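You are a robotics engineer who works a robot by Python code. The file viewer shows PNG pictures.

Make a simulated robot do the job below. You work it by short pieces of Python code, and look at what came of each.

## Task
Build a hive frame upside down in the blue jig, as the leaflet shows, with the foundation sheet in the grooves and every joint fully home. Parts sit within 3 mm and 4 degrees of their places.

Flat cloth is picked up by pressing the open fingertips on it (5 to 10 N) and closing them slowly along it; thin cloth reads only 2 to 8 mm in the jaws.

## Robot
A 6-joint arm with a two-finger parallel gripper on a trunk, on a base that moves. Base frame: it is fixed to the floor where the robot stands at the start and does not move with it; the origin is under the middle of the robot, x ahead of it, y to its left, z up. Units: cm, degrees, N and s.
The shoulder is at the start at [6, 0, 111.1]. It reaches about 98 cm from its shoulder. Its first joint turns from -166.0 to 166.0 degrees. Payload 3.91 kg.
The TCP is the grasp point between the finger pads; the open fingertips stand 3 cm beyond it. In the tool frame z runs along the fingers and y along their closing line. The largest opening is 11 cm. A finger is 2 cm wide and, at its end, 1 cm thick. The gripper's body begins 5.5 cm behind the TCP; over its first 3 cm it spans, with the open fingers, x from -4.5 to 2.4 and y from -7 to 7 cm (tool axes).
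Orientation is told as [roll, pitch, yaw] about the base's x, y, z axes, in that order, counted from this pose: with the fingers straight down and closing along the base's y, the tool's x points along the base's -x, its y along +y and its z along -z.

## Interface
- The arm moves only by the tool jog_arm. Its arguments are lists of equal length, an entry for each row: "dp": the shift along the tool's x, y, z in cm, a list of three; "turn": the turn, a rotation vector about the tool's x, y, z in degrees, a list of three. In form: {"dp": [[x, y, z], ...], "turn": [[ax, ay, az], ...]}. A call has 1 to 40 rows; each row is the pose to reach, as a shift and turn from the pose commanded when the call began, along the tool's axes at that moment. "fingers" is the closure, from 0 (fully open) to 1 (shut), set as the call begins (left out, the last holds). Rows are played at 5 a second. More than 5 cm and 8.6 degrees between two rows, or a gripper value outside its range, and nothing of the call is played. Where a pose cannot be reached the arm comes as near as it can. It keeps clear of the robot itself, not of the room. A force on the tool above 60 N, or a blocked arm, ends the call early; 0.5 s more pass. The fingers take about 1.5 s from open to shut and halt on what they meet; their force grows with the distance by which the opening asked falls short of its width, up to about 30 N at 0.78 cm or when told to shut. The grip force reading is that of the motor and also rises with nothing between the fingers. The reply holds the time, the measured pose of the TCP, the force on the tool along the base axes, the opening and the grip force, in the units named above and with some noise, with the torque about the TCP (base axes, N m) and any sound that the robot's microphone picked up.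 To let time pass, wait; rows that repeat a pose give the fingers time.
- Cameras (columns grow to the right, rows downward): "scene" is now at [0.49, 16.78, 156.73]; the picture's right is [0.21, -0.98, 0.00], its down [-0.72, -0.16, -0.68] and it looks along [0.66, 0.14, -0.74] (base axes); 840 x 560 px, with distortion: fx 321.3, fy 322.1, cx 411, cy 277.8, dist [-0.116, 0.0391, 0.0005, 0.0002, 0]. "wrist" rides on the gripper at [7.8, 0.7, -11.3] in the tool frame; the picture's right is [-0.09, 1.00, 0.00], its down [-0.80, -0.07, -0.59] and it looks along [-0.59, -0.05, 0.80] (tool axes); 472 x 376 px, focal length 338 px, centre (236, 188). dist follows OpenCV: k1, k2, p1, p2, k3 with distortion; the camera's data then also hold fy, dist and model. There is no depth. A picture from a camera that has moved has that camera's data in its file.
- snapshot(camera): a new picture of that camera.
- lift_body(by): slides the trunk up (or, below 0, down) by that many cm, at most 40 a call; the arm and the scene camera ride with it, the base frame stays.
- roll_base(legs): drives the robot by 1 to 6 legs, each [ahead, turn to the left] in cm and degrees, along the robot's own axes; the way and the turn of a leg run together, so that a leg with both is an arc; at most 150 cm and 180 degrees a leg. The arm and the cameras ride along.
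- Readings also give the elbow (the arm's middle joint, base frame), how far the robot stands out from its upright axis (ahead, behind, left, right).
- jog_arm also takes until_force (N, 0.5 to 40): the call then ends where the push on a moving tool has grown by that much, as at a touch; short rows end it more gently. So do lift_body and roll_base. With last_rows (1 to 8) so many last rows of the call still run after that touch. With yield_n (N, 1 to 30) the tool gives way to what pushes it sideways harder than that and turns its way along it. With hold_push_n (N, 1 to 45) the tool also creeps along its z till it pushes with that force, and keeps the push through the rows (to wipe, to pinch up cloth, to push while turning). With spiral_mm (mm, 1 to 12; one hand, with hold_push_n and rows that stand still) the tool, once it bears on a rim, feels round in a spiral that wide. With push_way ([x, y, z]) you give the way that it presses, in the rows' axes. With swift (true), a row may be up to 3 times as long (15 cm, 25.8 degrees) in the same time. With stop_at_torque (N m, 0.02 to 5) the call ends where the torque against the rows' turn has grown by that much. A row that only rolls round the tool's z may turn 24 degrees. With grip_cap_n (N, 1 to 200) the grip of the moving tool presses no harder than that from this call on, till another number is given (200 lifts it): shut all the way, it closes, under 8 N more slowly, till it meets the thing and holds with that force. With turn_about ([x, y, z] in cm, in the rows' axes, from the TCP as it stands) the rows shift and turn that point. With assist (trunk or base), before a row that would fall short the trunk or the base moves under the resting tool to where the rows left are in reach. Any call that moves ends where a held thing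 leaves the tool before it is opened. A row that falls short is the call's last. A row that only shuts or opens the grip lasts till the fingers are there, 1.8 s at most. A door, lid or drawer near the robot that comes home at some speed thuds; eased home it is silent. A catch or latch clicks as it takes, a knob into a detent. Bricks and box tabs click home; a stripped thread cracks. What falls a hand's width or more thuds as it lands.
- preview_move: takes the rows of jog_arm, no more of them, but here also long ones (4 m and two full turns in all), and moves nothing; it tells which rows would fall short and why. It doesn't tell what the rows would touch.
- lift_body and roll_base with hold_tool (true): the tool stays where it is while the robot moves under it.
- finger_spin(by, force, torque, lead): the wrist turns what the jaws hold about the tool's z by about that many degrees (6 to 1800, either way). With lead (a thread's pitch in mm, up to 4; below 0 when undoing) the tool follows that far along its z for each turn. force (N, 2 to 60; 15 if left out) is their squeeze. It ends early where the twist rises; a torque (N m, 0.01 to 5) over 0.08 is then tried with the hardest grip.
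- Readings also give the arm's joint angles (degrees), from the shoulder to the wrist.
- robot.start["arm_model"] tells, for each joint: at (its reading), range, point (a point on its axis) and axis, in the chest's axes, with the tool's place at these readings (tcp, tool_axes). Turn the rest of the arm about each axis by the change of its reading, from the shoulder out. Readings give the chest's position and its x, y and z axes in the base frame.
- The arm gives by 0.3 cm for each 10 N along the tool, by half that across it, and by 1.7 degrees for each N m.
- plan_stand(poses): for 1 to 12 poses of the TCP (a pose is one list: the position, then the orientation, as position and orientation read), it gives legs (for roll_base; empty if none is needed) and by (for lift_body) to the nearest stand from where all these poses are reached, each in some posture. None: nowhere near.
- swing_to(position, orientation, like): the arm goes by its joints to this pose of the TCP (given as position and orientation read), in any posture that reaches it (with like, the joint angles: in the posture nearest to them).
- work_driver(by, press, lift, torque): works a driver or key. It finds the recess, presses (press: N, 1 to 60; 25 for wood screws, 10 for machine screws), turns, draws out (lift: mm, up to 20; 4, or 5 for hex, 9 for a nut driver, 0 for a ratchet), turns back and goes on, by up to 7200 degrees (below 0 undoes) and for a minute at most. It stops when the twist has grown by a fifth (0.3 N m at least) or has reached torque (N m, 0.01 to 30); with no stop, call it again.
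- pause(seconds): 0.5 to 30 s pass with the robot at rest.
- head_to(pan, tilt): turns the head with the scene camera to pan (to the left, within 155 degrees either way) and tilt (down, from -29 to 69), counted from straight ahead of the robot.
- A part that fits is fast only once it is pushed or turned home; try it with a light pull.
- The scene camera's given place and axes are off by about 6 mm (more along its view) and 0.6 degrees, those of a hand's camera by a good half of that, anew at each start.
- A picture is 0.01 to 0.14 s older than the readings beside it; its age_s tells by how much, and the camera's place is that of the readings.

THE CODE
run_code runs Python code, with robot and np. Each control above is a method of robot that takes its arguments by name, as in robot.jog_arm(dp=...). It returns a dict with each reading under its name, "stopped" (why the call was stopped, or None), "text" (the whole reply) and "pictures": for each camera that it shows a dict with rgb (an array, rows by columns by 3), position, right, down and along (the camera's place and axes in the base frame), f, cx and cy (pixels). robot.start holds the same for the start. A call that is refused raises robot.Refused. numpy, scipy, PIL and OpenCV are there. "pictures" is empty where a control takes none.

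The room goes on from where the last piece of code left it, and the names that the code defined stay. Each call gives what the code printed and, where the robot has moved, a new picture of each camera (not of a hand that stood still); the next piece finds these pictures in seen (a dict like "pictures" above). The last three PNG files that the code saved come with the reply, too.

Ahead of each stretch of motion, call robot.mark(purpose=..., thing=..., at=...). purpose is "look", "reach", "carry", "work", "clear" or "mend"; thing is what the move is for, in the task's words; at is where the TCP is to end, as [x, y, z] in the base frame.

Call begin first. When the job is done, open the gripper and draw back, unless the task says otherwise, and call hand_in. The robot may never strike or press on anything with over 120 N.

Request:
begin()

```text
The code runs in /workdir/runs/start0.
time_s: 0.0
position: [40.53, -27.3, 112.01]
orientation: [0.0, 0.1, -0.1]
force: [0.5, 0.8, 0.0]
moment: [0.05, 0.02, 0.03]
width: 11.01
finger_force: 0.1
joint angles: [38.4, 10.4, 0.0, 113.0, 0.0, 56.6, -38.4]
elbow: [14.41, -6.8, 149.78]
trunk travel left (down, up): [-53.6, 7.4]
robot x, y, heading: [-0.46, -0.07, -0.1]
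stands out: [46.2, 26.0, 26.3, 34.3]
chest position: [0.18, 0.04, 111.07]
chest axes: [[1.0, 0.0, -0.0001], [0.0, 1.0, 0.0], [0.0001, 0.0, 1.0]]
head pan, tilt: [12.3, 47.5]
at 0 s; pictures: scene, wrist
```

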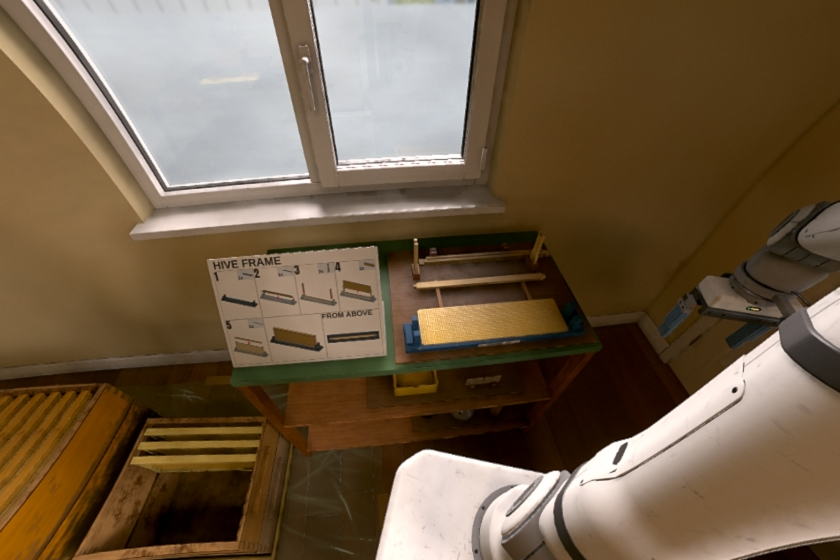

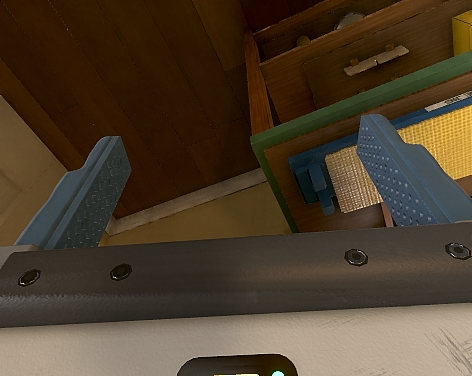

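```python
from PIL import Image
import cv2
s=robot.start
print(s.keys())
print(s['arm_model'])
for k,v in s['pictures'].items():
    print(k,{a:b for a,b in v.items() if a!='rgb'})
def crop(p,box,sc,name):
    im=Image.fromarray(p['rgb'] if isinstance(p,dict) else p).crop(box)
    im=im.resize((int(im.width*sc),int(im.height*sc)),Image.BICUBIC); im.save(name)
p=s['pictures']['scene']
crop(p,(200,235,400,375),6,'a.png')
crop(p,(385,220,605,375),6,'b.png')
```

```text
dict_keys(['stopped', 'text', 'time_s', 'position', 'orientation', 'force', 'moment', 'width', 'finger_force', 'joint angles', 'elbow', 'trunk travel left (down, up)', 'robot x, y, heading', 'stands out', 'chest position', 'chest axes', 'head pan, tilt', 'pictures', 'arm_model'])
{'at': [38.38, 10.41, 0.0, 112.98, 0.0, 56.62, -38.38], 'range': [[-164.0, 164.0], [-84.0, 118.0], [0.0, 0.0], [2.0, 147.0], [-164.0, 164.0], [-115.0, 115.0], [-172.0, 172.0]], 'point': [[5.99, 0.0, -15.98], [5.99, 0.0, 0.02], [7.69, -1.35, 11.82], [14.57, -6.79, 38.68], [23.95, -14.22, 35.32], [40.42, -27.26, 21.47], [40.42, -27.26, 14.47]], 'axis': [[0.0001, 0.0, -1.0], [0.6208, 0.784, 0.0], [0.0, 0.0, 0.0], [0.6208, 0.784, 0.0], [0.6546, -0.5184, -0.5503], [0.6208, 0.784, 0.0], [0.0, 0.0, -1.0]], 'slides': [False, False, False, False, False, False, False], 'tcp': [40.42, -27.26, 0.97], 'tool_axes': [[-1.0, -0.0001, 0.0], [-0.0001, 1.0, 0.0], [0.0, 0.0, -1.0]]}
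scene {'position': array([  0.49,  16.78, 156.73]), 'right': array([ 0.2135, -0.977 ,  0.    ]), 'down': array([-0.7203, -0.1574, -0.6755]), 'along': array([ 0.66  ,  0.1442, -0.7373]), 'f': 321.3, 'cx': 411.0, 'cy': 277.8, 'fy': 322.1, 'dist': array([-0.116 ,  0.0391,  0.0005,  0.0002,  0.    ]), 'model': 'radial', 'age_s': 0.073}
wrist {'position': array([ 32.58, -26.6 , 123.46]), 'right': array([8.690e-02, 9.962e-01, 1.000e-04]), 'down': array([ 0.8013, -0.07  ,  0.5942]), 'along': array([ 0.5919, -0.0515, -0.8044]), 'f': 337.5, 'cx': 236.0, 'cy': 188.0, 'age_s': 0.071}
at 0 s; pictures: a.png, b.png
```

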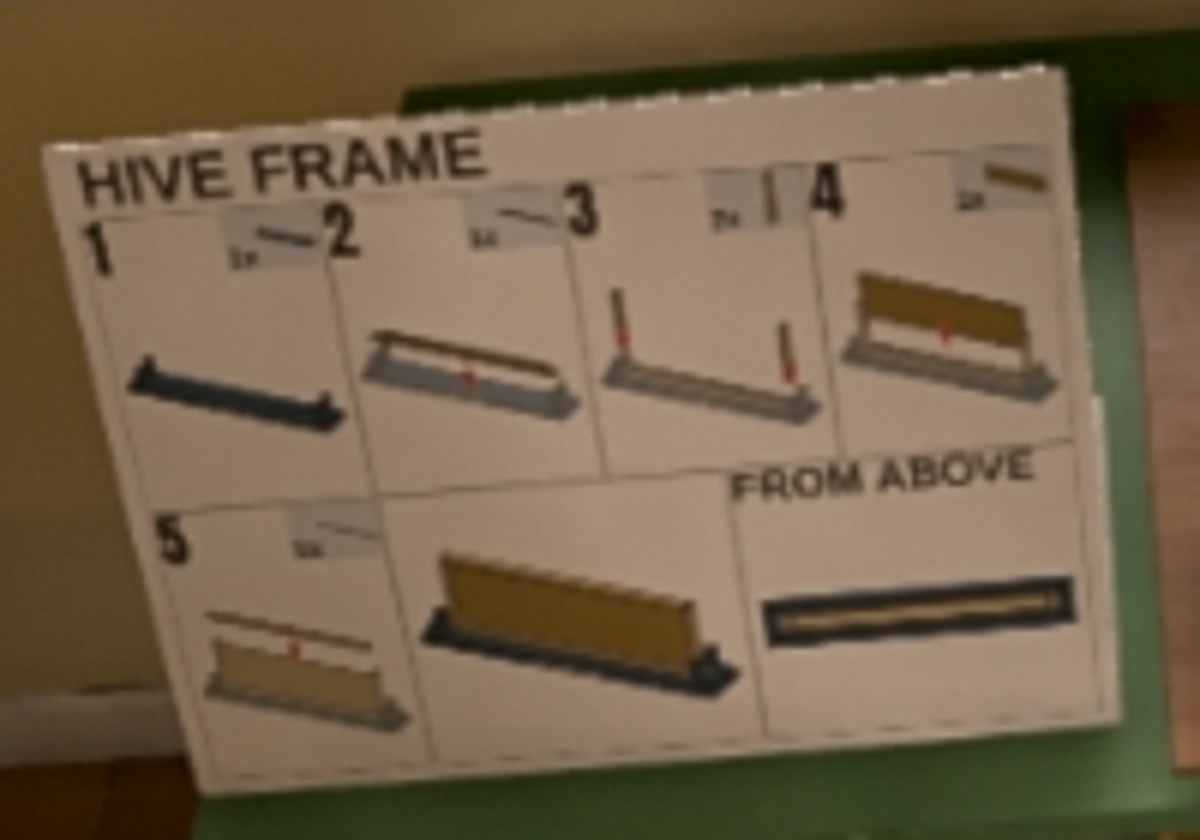

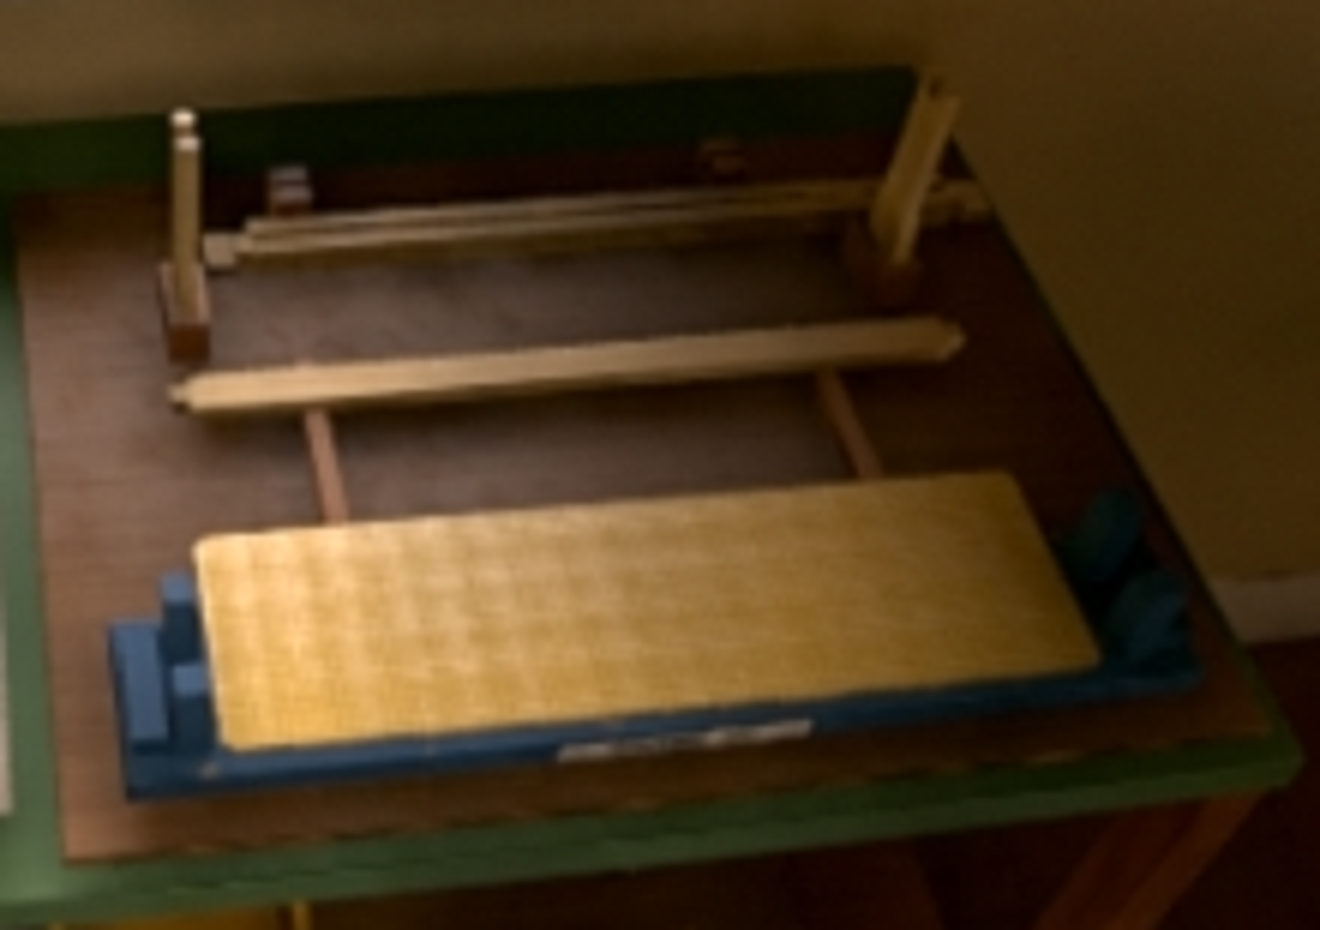

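```python
def ray(p,u,v):
    if 'dist' in p:
        K=np.array([[p['f'],0,p['cx']],[0,p['fy'],p['cy']],[0,0,1]])
        x,y=cv2.undistortPointsIter(np.array([[[u,v]]],float),K,p['dist'],None,None,(3,100,1e-9))[0,0]
    else: x,y=(u-p['cx'])/p['f'],(v-p['cy'])/p['f']
    d=x*np.array(p['right'])+y*np.array(p['down'])+np.array(p['along'])
    return np.array(p['position']),d/np.linalg.norm(d)
def onz(p,u,v,z):
    o,d=ray(p,u,v); return o+d*(z-o[2])/d[2]
def proj(p,P):
    P=np.atleast_2d(np.array(P,float))-p['position']
    c=np.stack([P@p['right'],P@p['down'],P@p['along']],1)
    if 'dist' in p:
        K=np.array([[p['f'],0,p['cx']],[0,p['fy'],p['cy']],[0,0,1]])
        return cv2.projectPoints(c,np.zeros(3),np.zeros(3),K,p['dist'])[0][:,0]
    return np.stack([p['cx']+p['f']*c[:,0]/c[:,2],p['cy']+p['f']*c[:,1]/c[:,2]],1)
def tri(*obs):
    A=np.zeros((3,3));b=np.zeros(3);R=[ray(*o) for o in obs]
    for o,d in R:
        M=np.eye(3)-np.outer(d,d);A+=M;b+=M@o
    P=np.linalg.solve(A,b)
    return P.round(2),[round(float(np.linalg.norm(np.cross(P-o,d))),2) for o,d in R]
def snap(cam,n=6):
    ims=[]
    for i in range(n):
        r=robot.snapshot(camera=cam); p=r['pictures'][cam]; ims.append(p['rgb'].astype(float))
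    p=dict(p); p['rgb']=np.clip(np.mean(ims,0),0,255).astype(np.uint8); p['flt']=np.mean(ims,0); p['t']=r.get('time_s')
    return p
def crop(p,box,sc,name,g=0.7,grid=10):
    a=p.get('flt',p['rgb'])
    a=(255*(np.asarray(a,float)/255)**g).astype(np.uint8)
    im=np.array(Image.fromarray(a).crop(box).resize((int((box[2]-box[0])*sc),int((box[3]-box[1])*sc)),Image.BICUBIC))
    if grid:
        for u in range(-(-box[0]//grid)*grid,box[2],grid):
            x=int((u-box[0]+.5)*sc); cv2.line(im,(x,0),(x,6),(255,255,255),1)
            if u%(2*grid)==0: cv2.putText(im,str(u),(x-12,18),0,.4,(0,255,255),1)
        for v in range(-(-box[1]//grid)*grid,box[3],grid):
            y=int((v-box[1]+.5)*sc); cv2.line(im,(0,y),(6,y),(255,255,255),1)
            if v%(2*grid)==0: cv2.putText(im,str(v),(8,y+4),0,.4,(0,255,255),1)
    Image.fromarray(im).save(name)
S0=snap('scene');W0=snap('wrist')
print(S0['t'],W0['t'])
crop(S0,(385,220,605,375),6,'a.png')
crop(W0,(240,60,472,240),5,'b.png')
```

```text
None None
at 0 s; pictures: a.png, b.png
```

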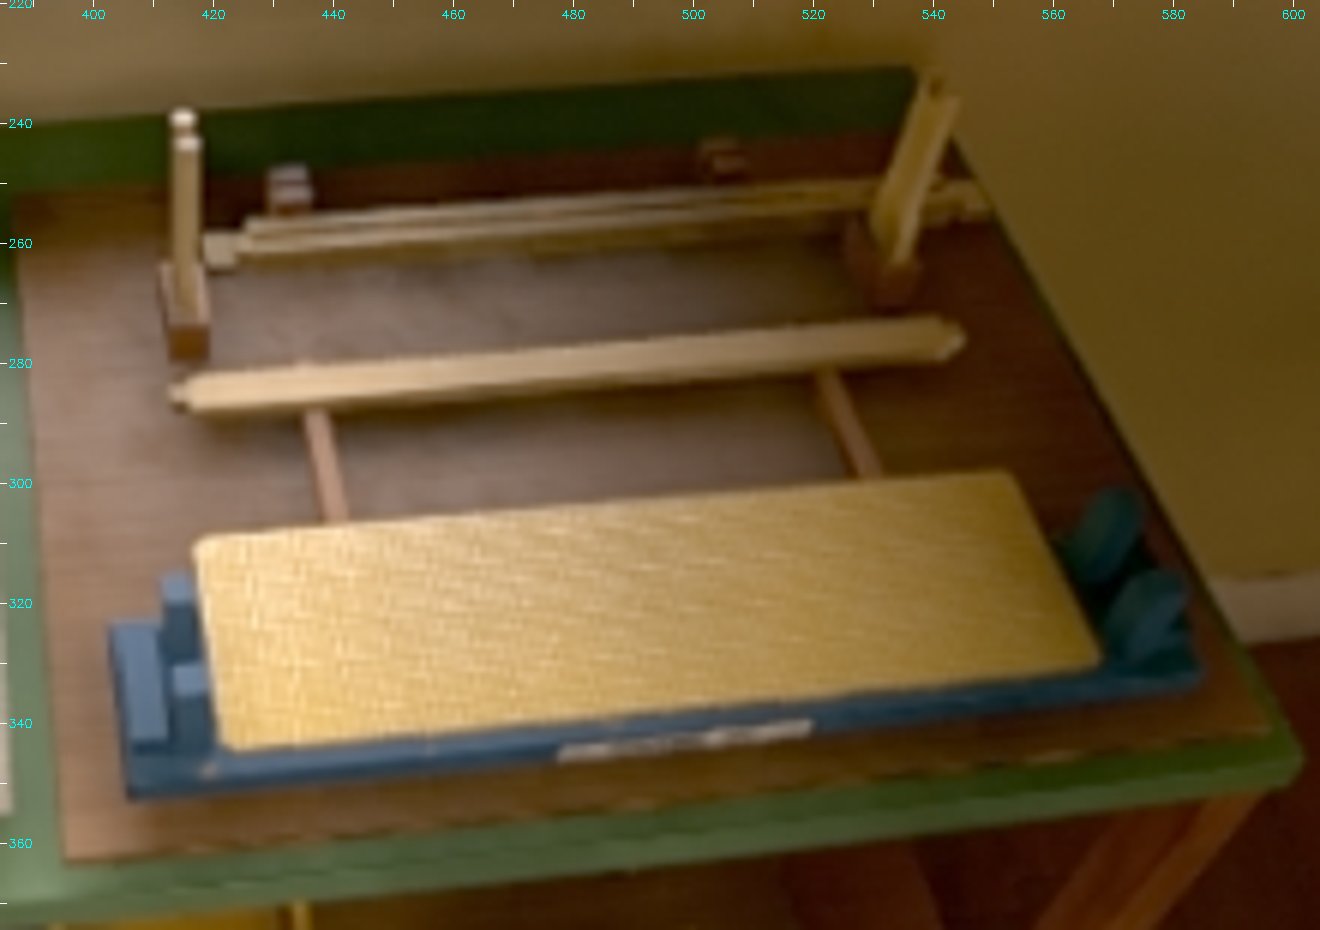

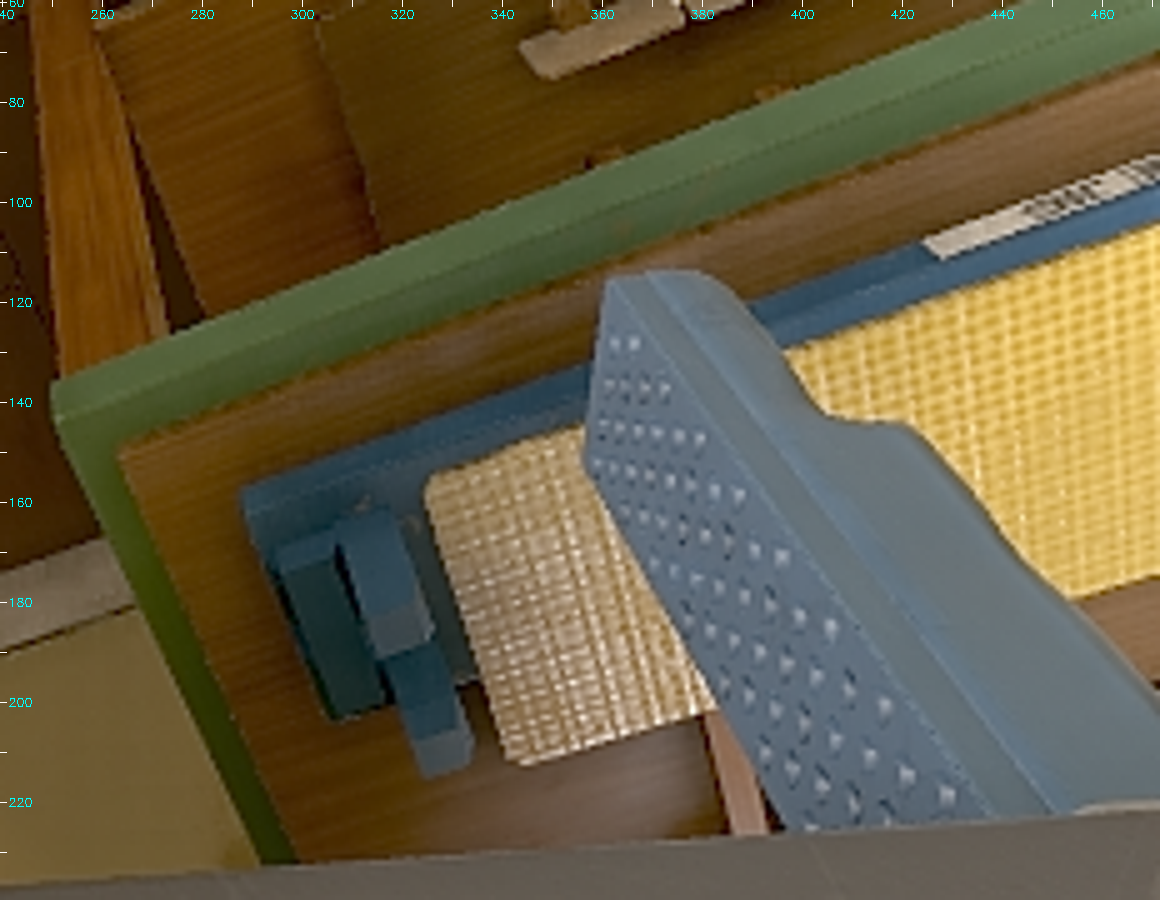

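```python
def s_(x,y): return (S0,385+x/6-.5,220+y/6-.5)
def w_(x,y): return (W0,240+x/5-.5,60+y/5-.5)
print('table corner',tri(s_(1302,748),w_(55,420)))
print('mat corner',tri(s_(1272,730),w_(116,455)))
print('jig corner top',tri(s_(1201,672),w_(243,510)))
print('sheet near right',tri(s_(1105,664),w_(420,480)))
print('sheet far right',tri(s_(1008,470),w_(511,772)))
print('post near top',tri(s_(1165,583),w_(402,632)))
print('post far top',tri(s_(1118,497),w_(443,752)))
for z in (76,78,80):
  print(z)
  for n,(x,y) in dict(matNL=(66,860),matNR=(1272,730),matFL=(14,198),jigNL=(128,800),jigNR=(1198,686),shNL=(222,752),shFL=(193,539),shFR=(1008,470),shNR=(1105,664)).items(): print(n,onz(*s_(x,y),z).round(1))
```

```text
table corner (array([ 56.83, -26.65,  79.2 ]), [0.29, 0.29])
mat corner (array([ 57.43, -24.98,  79.9 ]), [0.58, 0.58])
jig corner top (array([ 59.05, -21.34,  81.12]), [0.44, 0.44])
sheet near right (array([ 58.08, -16.4 ,  81.78]), [0.42, 0.42])
sheet far right (array([ 69.34, -12.7 ,  81.79]), [0.46, 0.46])
post near top (array([ 59.82, -17.71,  86.43]), [0.52, 0.52])
post far top (array([ 64.6 , -16.17,  86.2 ]), [0.35, 0.35])
76
matNL [40.8 30.  76. ]
matNR [ 59.6 -27.1  76. ]
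matFL [83.2 43.9 76. ]
jigNL [44.5 27.9 76. ]
jigNR [ 61.5 -23.6  76. ]
shNL [47.9 24.1 76. ]
shFL [60.1 28.  76. ]
shFR [ 74.  -14.9  76. ]
shNR [ 62.  -18.9  76. ]
78
matNL [39.8 29.6 78. ]
matNR [ 58.1 -26.   78. ]
matFL [81.1 43.3 78. ]
jigNL [43.4 27.6 78. ]
jigNR [ 60.  -22.6  78. ]
shNL [46.8 23.9 78. ]
shFL [58.6 27.7 78. ]
shFR [ 72.2 -14.1  78. ]
shNR [ 60.4 -18.   78. ]
80
matNL [38.8 29.3 80. ]
matNR [ 56.7 -24.9  80. ]
matFL [79.1 42.6 80. ]
jigNL [42.3 27.3 80. ]
jigNR [ 58.5 -21.6  80. ]
shNL [45.6 23.7 80. ]
shFL [57.1 27.4 80. ]
shFR [ 70.4 -13.3  80. ]
shNR [ 58.9 -17.2  80. ]
at 0 s; pictures: none, as the robot has not moved
```

```python
from scipy.spatial.transform import Rotation as Rot, Slerp
TH=18.2
def axes(th):
    t=np.radians(th); return np.array([np.cos(t),np.sin(t),0]),np.array([-np.sin(t),np.cos(t),0])
N,U=axes(TH); Z=np.array([0,0,1.])
def T(n,u,z): return n*N+u*U+z*Z
def nuz(P): P=np.array(P); return np.stack([P@N,P@U,P@Z],-1).round(2)
R0=np.diag([-1.,1,-1])
def Rof(o): return Rot.from_euler('xyz',o,degrees=True).as_matrix()@R0
def ori(R): return Rot.from_matrix(R@R0.T).as_euler('xyz',degrees=True)
def Rzy(z,y):
    z=np.array(z,float);z/=np.linalg.norm(z);y=np.array(y,float);y-=z*(y@z);y/=np.linalg.norm(y)
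    return np.stack([np.cross(y,z),y,z],1)
for n,(x,y,z) in dict(tabNR=(1302,748,79.5),tabFR=(912,68,79.5),matNL=(66,860,79.8),matNR=(1272,730,79.8),matFL=(14,198,79.8),jigNL=(128,800,79.8),jigNR=(1198,686,79.8),shNL=(222,752,81.5),shFL=(193,539,81.5),shFR=(1008,470,81.5),shNR=(1105,664,81.5),rackL=(289,183,82),rackR=(722,155,82),topL=(205,245,81),topR=(985,195,81),botL=(170,395,82.3),botR=(962,335,82.3),sideLfoot=(188,358,79.8),sideLtop=(186,130,94),sideRtop=(940,85,94),railL=(328,470,81.3),railR=(850,425,81.3)).items(): print(n,nuz(onz(*s_(x,y),z)))
for sg in (1,-1):
  for pit in (0,10):
    t=np.radians(pit)
    R=Rzy(N*np.cos(t)-Z*np.sin(t),sg*Z)
    print(sg,pit,ori(R).round(1),robot.plan_stand(poses=[list(T(45.5,-13,81.5))+list(ori(R))])['text'])
for yaw in (TH+90,TH-90):
    print(robot.plan_stand(poses=[list(T(88,-13,z))+[0,0,yaw] for z in (92,108)])['text'])
```

```text
tabNR [ 45.18 -42.73  79.5 ]
tabFR [ 95.51 -42.03  79.5 ]
matNL [46.13 15.73 79.8 ]
matNR [ 46.15 -41.49  79.8 ]
matFL [88.63 15.77 79.8 ]
jigNL [48.81 12.75 79.8 ]
jigNR [ 48.95 -38.94  79.8 ]
shNL [49.83  8.42 81.5 ]
shFL [61.73  8.36 81.5 ]
shFR [ 61.57 -33.61  81.5 ]
shNR [ 49.72 -33.7   81.5 ]
rackL [8.59e+01 6.00e-02 8.20e+01]
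rackR [ 85.82 -25.64  82.  ]
topL [82.38  5.3  81.  ]
topR [ 82.03 -40.94  81.  ]
botL [70.37  8.57 82.3 ]
botR [ 70.21 -34.28  82.3 ]
sideLfoot [75.07  7.08 79.8 ]
sideLtop [77.35  7.08 94.  ]
sideRtop [ 77.19 -32.15  94.  ]
railL [65.46  1.1  81.3 ]
railR [ 65.53 -26.48  81.3 ]
1 0 [ 90.    0.  -71.8] legs: []
by: -10.0
1 10 [ 80.    0.  -71.8] legs: []
by: 0.0
-1 0 [-90.    0.  108.2] legs: []
by: -10.0
-1 10 [-80.    0.  108.2] legs: []
by: 0.0
legs: [[0.0, -33.7], [27.04, 0.0], [0.0, 48.7]]
by: 0.0
legs: [[0.0, -33.7], [27.04, 0.0], [0.0, 48.7]]
by: 0.0
at 0 s; pictures: scene, wrist
```

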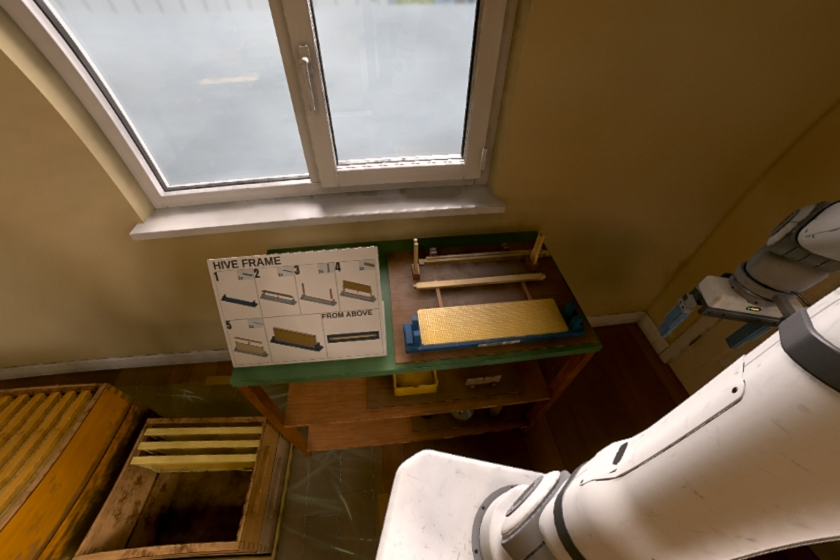

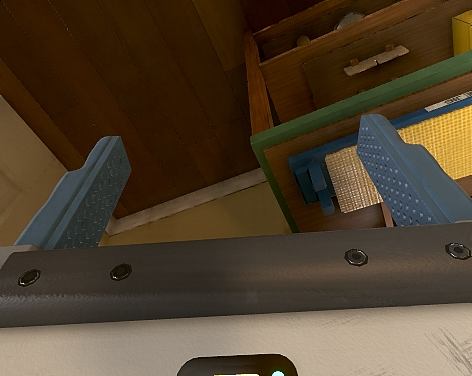

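```python
import time
print('floor corner',nuz(onz(S0,641,322,0)),'right wall',nuz(onz(S0,690,392,0)),'back wall',nuz(onz(S0,200,364,0)))
for z in (90,95,100): print('sill',z,nuz(onz(S0,505,207,z)),nuz(onz(S0,486,187,z)),nuz(onz(S0,131,235,z)),'chest',onz(S0,425,450,z).round(1))
for i in range(4):
    p=robot.snapshot(camera='wrist')['pictures']['wrist']; print(p['position'],p['right'],p['along'])
def rel(P,R,stand):
    n,u,h=stand; c=T(n,u,0); Rh=Rot.from_euler('z',h,degrees=True).as_matrix()
    return list(Rh.T@(P-c))+list(ori(Rh.T@R))
t0=time.time()
for stand in [(10,-3,0),(12,0,18),(12,6,45),(12,10,18),(12,10,58),(13,15,18),(13,-25,18),(13,-35,18),(14,-40,18)]:
    out=[]
    for P,R in [(T(46,-13,81.5),Rzy(N,Z)),(T(43,-13,81.5),Rzy(N,-Z)),(T(86,-13,90),Rzy(-Z,N)),(T(82,-18,82.5),Rzy(-Z,N))]:
        r=robot.plan_stand(poses=[rel(P,R,stand)]); out.append((r.get('legs'),r.get('by')))
    print(stand,out,round(time.time()-t0,1))
```

```text
floor corner [  97.35 -136.49    0.  ] right wall [  52.   -137.75    0.  ] back wall [ 96.24 124.21   0.  ]
sill 90 [ 97.35 -27.63  90.  ] [110.96 -24.29  90.  ] [ 96.81 105.02  90.  ] chest [16.9 17.6 90. ]
sill 95 [ 90.48 -24.38  95.  ] [103.08 -21.28  95.  ] [89.98 98.33 95.  ] chest [15.6 17.5 95. ]
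sill 100 [ 83.62 -21.12 100.  ] [ 95.19 -18.28 100.  ] [ 83.15  91.64 100.  ] chest [ 14.4  17.5 100. ]
[ 32.58 -26.6  123.46] [8.690e-02 9.962e-01 1.000e-04] [ 0.5919 -0.0515 -0.8044]
[ 32.58 -26.6  123.46] [8.690e-02 9.962e-01 1.000e-04] [ 0.5919 -0.0515 -0.8044]
[ 32.58 -26.6  123.46] [8.690e-02 9.962e-01 1.000e-04] [ 0.5919 -0.0515 -0.8044]
[ 32.58 -26.6  123.46] [8.690e-02 9.962e-01 1.000e-04] [ 0.5919 -0.0515 -0.8044]
(10, -3, 0) [([[0.0, -45.0], [-10.61, 0.0], [0.0, 45.0]], 0.0), ([[0.0, -45.0], [-10.61, 0.0], [0.0, 45.0]], 0.0), ([[0.0, 45.0], [10.61, 0.0], [0.0, -45.0]], 0.0), ([[7.5, 0.0]], 0.0)] 0.9
(12, 0, 18) [([[0.0, -90.0], [-7.5, 0.0], [0.0, 90.0]], 0.0), ([[0.0, -90.0], [-7.5, 0.0], [0.0, 90.0]], 0.0), ([[7.5, 0.0]], 0.0), ([[7.5, 0.0]], 0.0)] 1.5
(12, 6, 45) [([], 0.0), ([], 0.0), ([[0.0, -45.0], [10.61, 0.0], [0.0, 45.0]], 0.0), ([[0.0, -45.0], [10.61, 0.0], [0.0, 45.0]], 0.0)] 2.1
(12, 10, 18) [([], 0.0), ([], 0.0), ([[0.0, -45.0], [10.61, 0.0], [0.0, 45.0]], 0.0), ([[0.0, -45.0], [10.61, 0.0], [0.0, 45.0]], 0.0)] 2.7
(12, 10, 58) [([], 0.0), ([], 0.0), ([[0.0, -90.0], [15.0, 0.0], [0.0, 90.0]], 0.0), ([[0.0, -90.0], [15.0, 0.0], [0.0, 90.0]], 0.0)] 3.2
(13, 15, 18) [([], 0.0), ([], 0.0), ([[0.0, -63.4], [16.77, 0.0], [0.0, 63.4]], 0.0), ([[0.0, -45.0], [10.61, 0.0], [0.0, 45.0]], 0.0)] 3.8
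(13, -25, 18) [([[0.0, 45.0], [-10.61, 0.0], [0.0, -45.0]], 0.0), ([[0.0, -90.0], [15.0, 0.0], [0.0, 90.0]], 0.0), ([[7.5, 0.0]], 0.0), ([[7.5, 0.0]], 0.0)] 4.8
(13, -35, 18) [([[-7.5, 0.0]], 0.0), ([[0.0, -90.0], [7.5, 0.0], [0.0, 90.0]], 0.0), ([[0.0, 45.0], [10.61, 0.0], [0.0, -45.0]], 0.0), ([[7.5, 0.0]], 0.0)] 5.7
(14, -40, 18) [([], 0.0), ([], 0.0), ([[0.0, 45.0], [10.61, 0.0], [0.0, -45.0]], 0.0), ([[7.5, 0.0]], 0.0)] 6.5
at 0 s; pictures: scene, wrist
```

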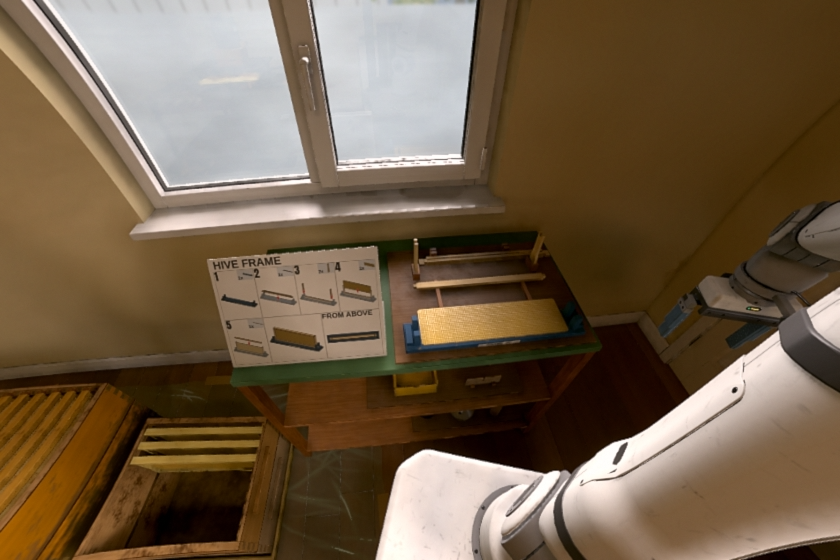

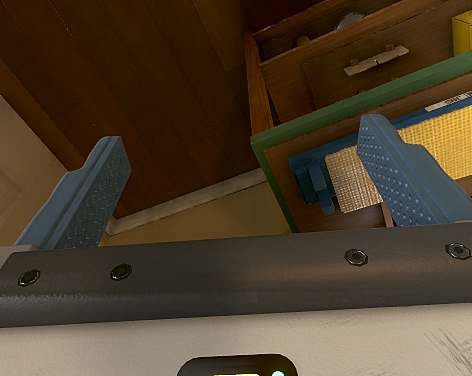

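```python
from scipy.optimize import least_squares
AM=robot.start['arm_model']
def fk(q):
    P=np.array(AM['tcp'],float);R=np.array(AM['tool_axes'],float).T
    for i in (6,5,4,3,1,0):
        a=np.array(AM['axis'][i],float);a/=np.linalg.norm(a);c=np.array(AM['point'][i])
        M=Rot.from_rotvec(a*np.radians(q[i]-AM['at'][i])).as_matrix();P=c+M@(P-c);R=M@R
    return P,R
def ik(P,R,stand,q0,h=111.07):
    n,u,hd=stand; Rh=Rot.from_euler('z',hd,degrees=True).as_matrix(); P=Rh.T@(P-T(n,u,h));R=Rh.T@R
    def f(x):
        p,r=fk([x[0],x[1],0,x[2],x[3],x[4],x[5]]);return np.r_[p-P,20*Rot.from_matrix(r@R.T).as_rotvec()]
    s=least_squares(f,q0);return s.x.round(1),round(s.cost,3)
for stand in [(14,8,18.2),(14,10,18.2),(13,8,18.2),(15,12,18.2)]:
    print(stand)
    for P,R,q0 in [(T(46,-13,81.5),Rzy(N,Z),[70,50,130,-90,90,0]),(T(41,-13,81.5),Rzy(N,Z),[70,50,130,-90,90,0]),(T(46,-13,95),Rzy(N,Z),[70,50,130,-90,90,0]),(T(86,-13,90),Rzy(-Z,N),[20,40,60,0,60,70]),(T(86,-13,108),Rzy(-Z,N),[20,40,60,0,60,70]),(T(77,-32,92),Rzy(-Z,N),[20,40,60,0,60,70])]:
        r=robot.plan_stand(poses=[rel(P,R,stand)]);print('  ',nuz(P),ik(P,R,stand,q0),r['legs'],r['by'])
```

```text
(14, 8, 18.2)
   [ 46.  -13.   81.5] (array([ 75.3,  80.7, 134.8, -77.9, 261.5,  55.5]), np.float64(0.0)) [] 0.0
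   [ 41.  -13.   81.5] (array([ 88.6,  81.3, 135.4, -88.9, 269.2,  53.3]), np.float64(0.0)) [] 0.0
   [ 46. -13.  95.] (array([ 75.3,  57.4, 150.6, -76.9, 263.2,  62.8]), np.float64(0.0)) [[0.0, -90.0], [-7.5, 0.0], [0.0, 90.0]] 0.0
   [ 86. -13.  90.] (array([17.7, 59.7, 64.2,  0. , 56.1, 72.3]), np.float64(0.0)) [[7.5, 0.0]] 0.0
   [ 86. -13. 108.] (array([17.7, 48.8, 56.5,  0. , 74.7, 72.3]), np.float64(0.0)) [[0.0, -45.0], [10.61, 0.0], [0.0, 45.0]] 0.0
   [ 77. -32.  92.] (array([35.1, 58.7, 62.9,  0. , 58.4, 54.9]), np.float64(0.0)) [[0.0, -45.0], [10.61, 0.0], [0.0, 45.0]] 0.0
(14, 10, 18.2)
   [ 46.  -13.   81.5] (array([ 76.5,  79.1, 132.7, -78.5, 262.9,  58.8]), np.float64(0.0)) [] 0.0
   [ 41.  -13.   81.5] (array([ 88.7,  79.6, 133.4, -88.9, 269.3,  56.9]), np.float64(0.0)) [] 0.0
   [ 46. -13.  95.] (array([  76.5,   56. ,  148.1, -257.7,   95.5, -113.5]), np.float64(0.0)) [[0.0, -90.0], [-7.5, 0.0], [0.0, 90.0]] 0.0
   [ 86. -13.  90.] (array([19.2, 60.7, 62. ,  0. , 57.2, 70.8]), np.float64(0.0)) [[0.0, -45.0], [10.61, 0.0], [0.0, 45.0]] 0.0
   [ 86. -13. 108.] (array([19.2, 50.1, 54.1,  0. , 75.9, 70.8]), np.float64(0.0)) [[0.0, -63.4], [16.77, 0.0], [0.0, 63.4]] 0.0
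   [ 77. -32.  92.] (array([36.4, 60.7, 58.7,  0. , 60.6, 53.6]), np.float64(0.0)) [[0.0, -45.0], [10.61, 0.0], [0.0, 45.0]] 0.0
(13, 8, 18.2)
   [ 46.  -13.   81.5] (array([ 72.8,  80.5, 134.5, -75.7, 260.2,  56.3]), np.float64(0.0)) [] 0.0
   [ 41.  -13.   81.5] (array([ 85.9,  81.2, 135.4, -86.7, 267.5,  53.4]), np.float64(0.0)) [] 0.0
   [ 46. -13.  95.] (array([ 72.8,  57.2, 150.2, 105.4,  97.8, 243.6]), np.float64(0.0)) [[0.0, -90.0], [-7.5, 0.0], [0.0, 90.0]] 0.0
   [ 86. -13.  90.] (array([17.4, 61.3, 60.9,  0. , 57.8, 72.6]), np.float64(0.0)) [[0.0, -45.0], [10.61, 0.0], [0.0, 45.0]] 0.0
   [ 86. -13. 108.] (array([17.4, 50.7, 52.8,  0. , 76.5, 72.6]), np.float64(0.0)) [[0.0, -26.6], [16.77, 0.0], [0.0, 26.6]] 0.0
   [ 77. -32.  92.] (array([34.6, 60.1, 60. ,  0. , 59.9, 55.4]), np.float64(0.0)) [[0.0, -45.0], [10.61, 0.0], [0.0, 45.0]] 0.0
(15, 12, 18.2)
   [ 46.  -13.   81.5] (array([ 79.8,  77.9, 130.8, -81. , 265.1,  61.6]), np.float64(0.0)) [] 0.0
   [ 41.  -13.   81.5] (array([  91.1,   78.2,  131.3, -271. ,   89.4, -119.5]), np.float64(0.0)) [] 0.0
   [ 46. -13.  95.] (array([ 79.8,  55. , 145.7, -80.4, 266.4,  69.6]), np.float64(0.0)) [] 0.0
   [ 86. -13.  90.] (array([21. , 60.3, 62.9,  0. , 56.8, 69. ]), np.float64(0.0)) [[0.0, -45.0], [10.61, 0.0], [0.0, 45.0]] 0.0
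   [ 86. -13. 108.] (array([21. , 49.6, 55. ,  0. , 75.4, 69. ]), np.float64(0.0)) [[0.0, -45.0], [10.61, 0.0], [0.0, 45.0]] 0.0
   [ 77. -32.  92.] (array([38.2, 61.4, 57.2,  0. , 61.4, 51.8]), np.float64(0.0)) [[0.0, -45.0], [10.61, 0.0], [0.0, 45.0]] 0.0
at 0 s; pictures: scene, wrist
```

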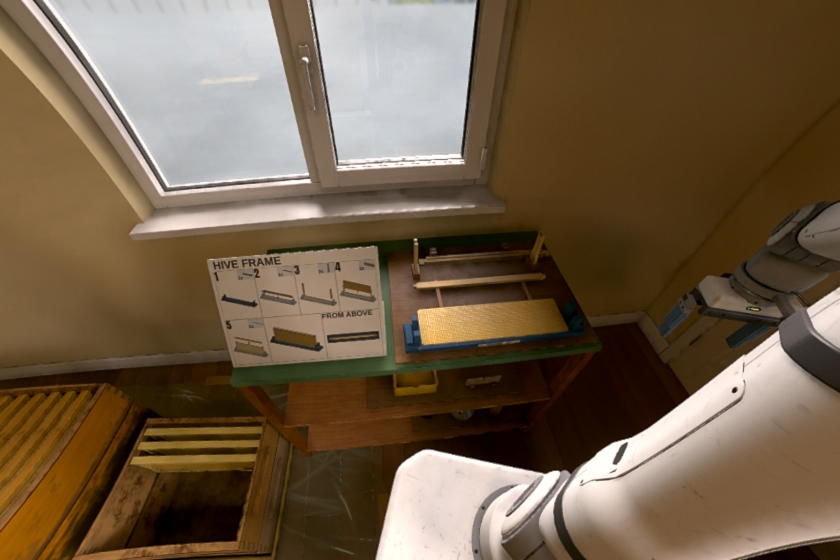

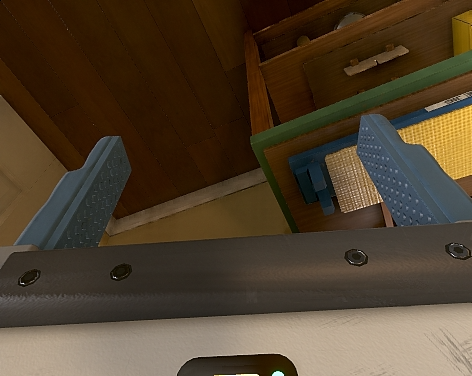

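```python
w=robot.start['pictures']['wrist']
def camR(p): 
    M=np.stack([p['right'],p['down'],p['along']],1); u,_,vt=np.linalg.svd(M); return u@vt
CUR=[np.array(robot.start['position']),Rof(robot.start['orientation'])]
def rows(poses,cur=None):
    P0,Rc=cur or CUR
    return [list(map(float,Rc.T@(P-P0))) for P,R in poses],[list(map(float,Rot.from_matrix(Rc.T@R).as_rotvec(degrees=True))) for P,R in poses]
def relp(P,R,stand):
    r=rel(P,R,stand);return np.array(r[:3]),Rof(r[3:])
def Rp(pit,sg=1):
    t=np.radians(pit); return Rzy(N*np.cos(t)-Z*np.sin(t),sg*(N*np.sin(t)+Z*np.cos(t)))
for stand in [(15,8,18.2),(15,11,18.2)]:
  for sg in (1,-1):
    ps=[(T(62,-13,95),Rp(90,sg)),(T(86,-13,108),Rp(90,sg)),(T(86,-13,90),Rp(90,sg)),(T(82,-18,83),Rp(90,sg)),(T(77,-32,92),Rp(90,sg)),(T(58,-13,88),Rp(90,sg)),(T(45,-13,90),Rp(45,sg)),(T(41,-13,82),Rp(0,sg)),(T(46,-13,82),Rp(0,sg)),(T(52,-13,92),Rp(10,sg)),(T(62,-13,108),Rp(90,sg))]
    dp,tu=rows([relp(P,R,stand) for P,R in ps])
    r=robot.preview_move(dp=dp,turn=tu);print(stand,sg,r['text'])
```

```text
(15, 8, 18.2) 1 would fall short: row 7, 8, 9, 10, 11 (row 7: the arm can't take that pose from this posture; short by 9.4 cm and 35.0 degrees; another posture of the arm reaches the last pose; with assist the robot looks for a place from which the rows are in reach)
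(15, 8, 18.2) -1 would fall short: row 7, 8, 9, 10, 11 (row 7: joint 6 at its end (1 is at the shoulder); short by 9.9 cm and 37.0 degrees; another posture of the arm reaches the last pose; with assist the robot looks for a place from which the rows are in reach)
(15, 11, 18.2) 1 would fall short: row 7, 8, 9 (row 7: joint 3 at its end (1 is at the shoulder); short by 3.5 cm and 13.0 degrees; another posture of the arm reaches the last pose; with assist the robot looks for a place from which the rows are in reach)
(15, 11, 18.2) -1 would fall short: row 7, 8, 9, 10, 11 (row 7: joint 6 at its end (1 is at the shoulder); short by 9.7 cm and 37.0 degrees; another posture of the arm reaches the last pose; with assist the robot looks for a place from which the rows are in reach)
at 0 s; pictures: scene, wrist
```

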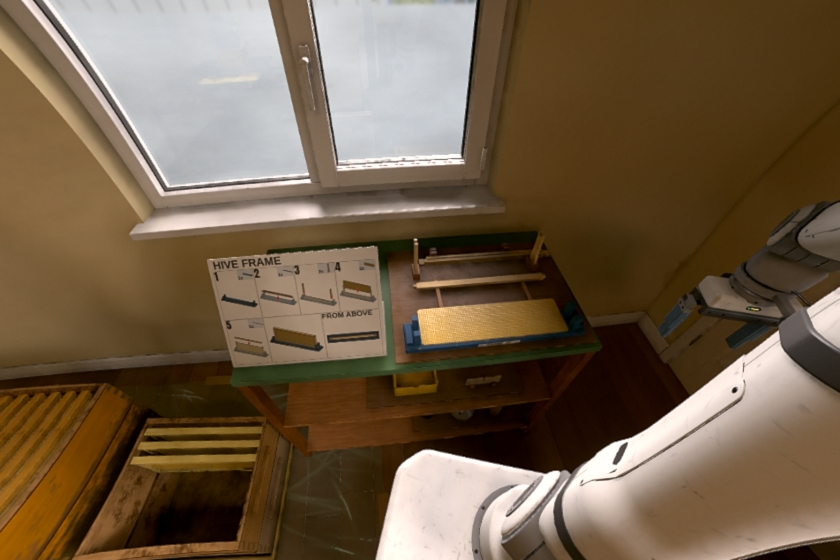

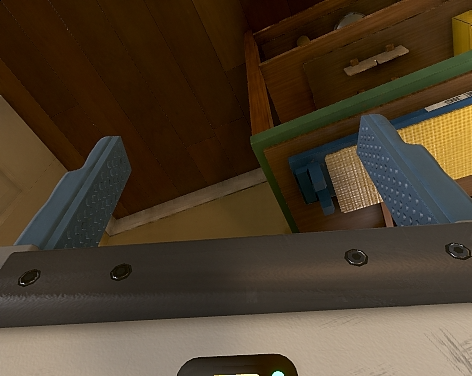

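```python
def interp(ps,step=2.5,ang=6):
    out=[]
    for (P0,Ra),(P1,Rb) in zip(ps[:-1],ps[1:]):
        rv=Rot.from_matrix(Ra.T@Rb).as_rotvec();k=max(1,int(np.ceil(max(np.linalg.norm(P1-P0)/step,np.degrees(np.linalg.norm(rv))/ang))))
        for i in range(1,k+1): out.append((P0+(P1-P0)*i/k,Ra@Rot.from_rotvec(rv*i/k).as_matrix()))
    return out
def ikpath(ps,stand,q0,h=111.07,show=False):
    Q=[]
    for P,R in ps:
        q0,c=ik(P,R,stand,q0,h);Q.append(q0)
        if show or c>0.01: print(nuz(P),q0,c)
    Q=np.array(Q);return Q
for stand in [(14,11,18.2),(14,14,18.2)]:
 for h in (111,117):
  for sg in (1,-1):
    ps=[(T(86,-13,108),Rp(90,sg)),(T(86,-13,90),Rp(90,sg)),(T(82,-18,83),Rp(90,sg)),(T(77,-32,92),Rp(90,sg)),(T(58,-13,88),Rp(90,sg)),(T(48,-13,90),Rp(45,sg)),(T(41,-13,82),Rp(0,sg)),(T(46,-13,82),Rp(0,sg)),(T(50,-13,92),Rp(0,sg)),(T(64,-13,106),Rp(45,sg)),(T(75,-13,108),Rp(90,sg))]
    Q=ikpath(interp(ps,5,12),stand,[20,50,55,0,75,70 if sg>0 else -110],h)
    print(stand,h,sg,Q.min(0),Q.max(0))
    if h==111:
        dp,tu=rows([relp(P,R,stand) for P,R in ps]);print(robot.preview_move(dp=dp,turn=tu)['text'])
```

```text
(14, 11, 18.2) 111 1 [  20.    14.8   56.5    0.    11.1 -121.2] [ 88.8  78.  148.7 125.5  98.2  70. ]
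would fall short: row 6, 7 (row 6: joint 3 at its end (1 is at the shoulder); short by 1.3 cm and 6.0 degrees; another posture of the arm reaches the last pose; with assist the robot looks for a place from which the rows are in reach)
(14, 11, 18.2) 111 -1 [  20.    14.8   56.5    0.    11.1 -301.2] [  88.8   78.   148.7  125.5   98.2 -110. ]
would fall short: row 6, 7, 8, 9, 10, 11 (row 6: joint 6 at its end (1 is at the shoulder); short by 7.4 cm and 36.0 degrees; another posture of the arm reaches the last pose; with assist the robot looks for a place from which the rows are in reach)
(14, 11, 18.2) 117 1 [  20.    22.8   56.     0.     6.9 -121.6] [ 88.8  86.8 145.4 133.6  99.5  70. ]
(14, 11, 18.2) 117 -1 [  20.    22.8   56.     0.     6.9 -301.6] [  88.8   86.8  145.4  133.6   99.5 -110. ]
(14, 14, 18.2) 111 1 [  22.3   16.8   48.7    0.    13.4 -115.9] [ 88.9  76.1 144.5 121.1  95.9  67.8]
every row is in reach
(14, 14, 18.2) 111 -1 [  22.3   16.8   48.7    0.    13.4 -295.9] [  88.9   76.1  144.5  121.1   95.9 -112.2]
would fall short: row 6, 7, 8, 9, 10, 11 (row 6: joint 6 at its end (1 is at the shoulder); short by 7.3 cm and 35.0 degrees; another posture of the arm reaches the last pose; with assist the robot looks for a place from which the rows are in reach)
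(14, 14, 18.2) 117 1 [  22.3   24.5   48.2    0.     8.2 -116.6] [ 88.9  84.9 141.4 126.8  97.   67.8]
(14, 14, 18.2) 117 -1 [  22.3   24.5   48.2    0.     8.2 -296.6] [  88.9   84.9  141.4  126.8   97.  -112.2]
at 0 s; pictures: scene, wrist
```

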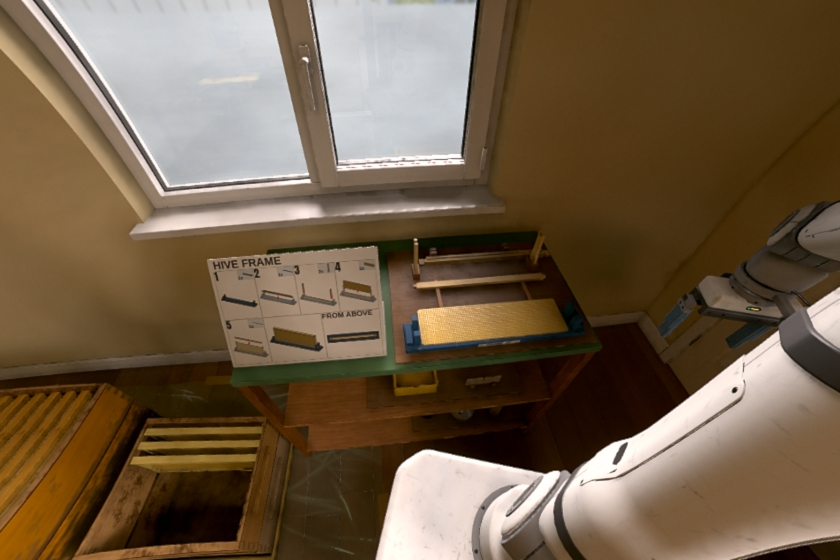

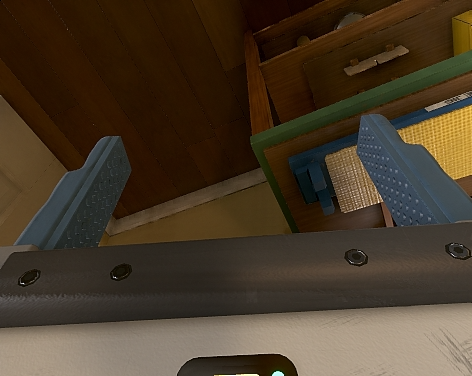

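```python
print('leaf bottom',nuz(onz(S0,234,368,80)),nuz(onz(S0,386,355,80)))
for z in (92,96,100,104): print('leaf top',nuz(onz(S0,207,259,z)),nuz(onz(S0,377,246,z)))
for z in (0,25): print('hive',onz(S0,290,450,z).round(),onz(S0,275,555,z).round())
def simlegs(legs,x=0,y=0,h=0):
    for d,t in legs:
        for i in range(100):
            h+=t/200;x+=d/100*np.cos(np.radians(h));y+=d/100*np.sin(np.radians(h));h+=t/200
            if i%50==49:
                tcp=np.array([x,y,0])+Rot.from_euler('z',h,degrees=True).apply([40.5,-27.3,109]);print(nuz([x,y,0]),round(h,1),'tips',nuz(tcp))
simlegs([[6,76],[5,0],[10.5,-58]])
```

```text
leaf bottom [48.14 58.87 80.  ] [48.58 18.09 80.  ]
leaf top [78.72 70.4  92.  ] [78.65 18.58 92.  ]
leaf top [74.21 67.03 96.  ] [74.14 18.41 96.  ]
leaf top [ 69.7   63.65 100.  ] [ 69.63  18.23 100.  ]
leaf top [ 65.19  60.28 104.  ] [ 65.13  18.06 104.  ]
hive [25. 79.  0.] [-12.  68.   0.]
hive [21. 69. 25.] [-10.  60.  25.]
[2.95 0.04 0.  ] 38.0 tips [ 50.3  -11.93 109.  ]
[5.24 1.89 0.  ] 76.0 tips [ 49.92  21.61 109.  ]
[6.57 4.   0.  ] 76.0 tips [ 51.26  23.73 109.  ]
[7.9  6.12 0.  ] 76.0 tips [ 52.59  25.84 109.  ]
[11.69  9.68  0.  ] 47.0 tips [ 60.33   5.27 109.  ]
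[16.72 10.96  0.  ] 18.0 tips [ 57.12 -16.48 109.  ]
at 0 s; pictures: none, as the robot has not moved
```

```python
legs=[[0,76],[13.5,0],[8.5,-58]]
simlegs(legs,-.46,-.07)
robot.mark(purpose='reach',thing='hive frame parts on the bench',at=list(T(55,-13,112)))
r=robot.roll_base(legs=legs);print(r['text'])
r=robot.head_to(pan=-28,tilt=52);print(r['text'])
```

```text
[-0.46  0.08  0.  ] 38.0 tips [ 46.89 -11.89 109.  ]
[-0.46  0.08  0.  ] 76.0 tips [ 44.22  19.8  109.  ]
[3.14 5.79 0.  ] 76.0 tips [ 47.82  25.51 109.  ]
[ 6.73 11.5   0.  ] 76.0 tips [ 51.42  31.22 109.  ]
[ 9.8  14.38  0.  ] 47.0 tips [ 58.44   9.97 109.  ]
[13.87 15.42  0.  ] 18.0 tips [ 54.27 -12.02 109.  ]
time_s: 7.9
position: [55.79, 5.65, 112.09]
orientation: [0.1, 0.0, 17.1]
force: [0.0, 0.1, -0.4]
moment: [0.0, 0.02, 0.0]
width: 11.01
finger_force: 0.1
joint angles: [38.1, 10.1, 0.0, 113.2, -0.2, 56.5, -38.0]
elbow: [24.72, 18.06, 149.92]
trunk travel left (down, up): [-53.6, 7.4]
robot x, y, heading: [9.08, 20.04, 16.8]
stands out: [46.2, 26.0, 26.3, 34.4]
chest position: [9.06, 19.67, 111.07]
chest axes: [[0.9558, 0.294, 0.0001], [-0.294, 0.9558, 0.0026], [0.0007, -0.0026, 1.0]]
head pan, tilt: [12.3, 47.5]
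time_s: 9.4
position: [55.81, 5.65, 112.08]
orientation: [0.1, 0.0, 17.1]
force: [-0.1, -0.4, 0.0]
moment: [-0.06, 0.01, 0.01]
width: 11.01
finger_force: 0.0
joint angles: [38.1, 10.1, 0.0, 113.2, -0.2, 56.5, -38.0]
elbow: [24.72, 18.06, 149.92]
trunk travel left (down, up): [-53.6, 7.4]
robot x, y, heading: [9.08, 20.04, 16.8]
stands out: [46.2, 26.0, 26.3, 34.4]
chest position: [9.08, 19.67, 111.07]
chest axes: [[0.9558, 0.294, -0.0001], [-0.294, 0.9558, 0.0026], [0.0008, -0.0025, 1.0]]
head pan, tilt: [-28.1, 52.1]
at 9 s; pictures: scene, wrist
```

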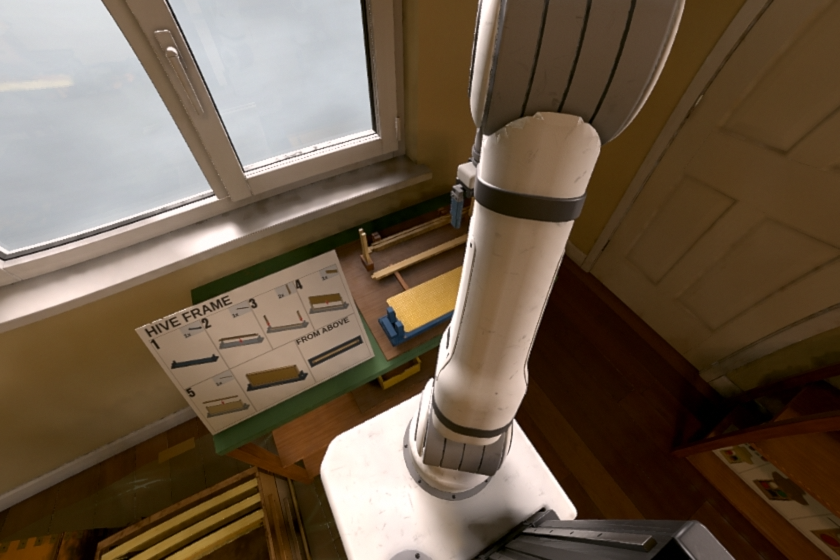

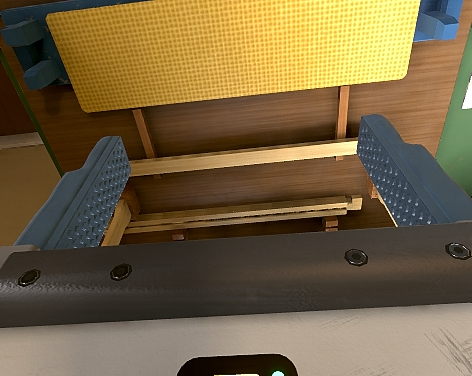

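```python
S1=snap('scene');W1=snap('wrist')
print(S1['position'],W1['position'])
crop(W1,(0,0,240,260),5,'a.png',.8)
crop(W1,(232,0,472,260),5,'b.png',.8)
crop(S1,(290,140,480,380),5,'c.png')
```

```text
[  5.25  30.09 156.16] [ 48.01   3.96 123.58]
at 9 s; pictures: a.png, b.png, c.png
```

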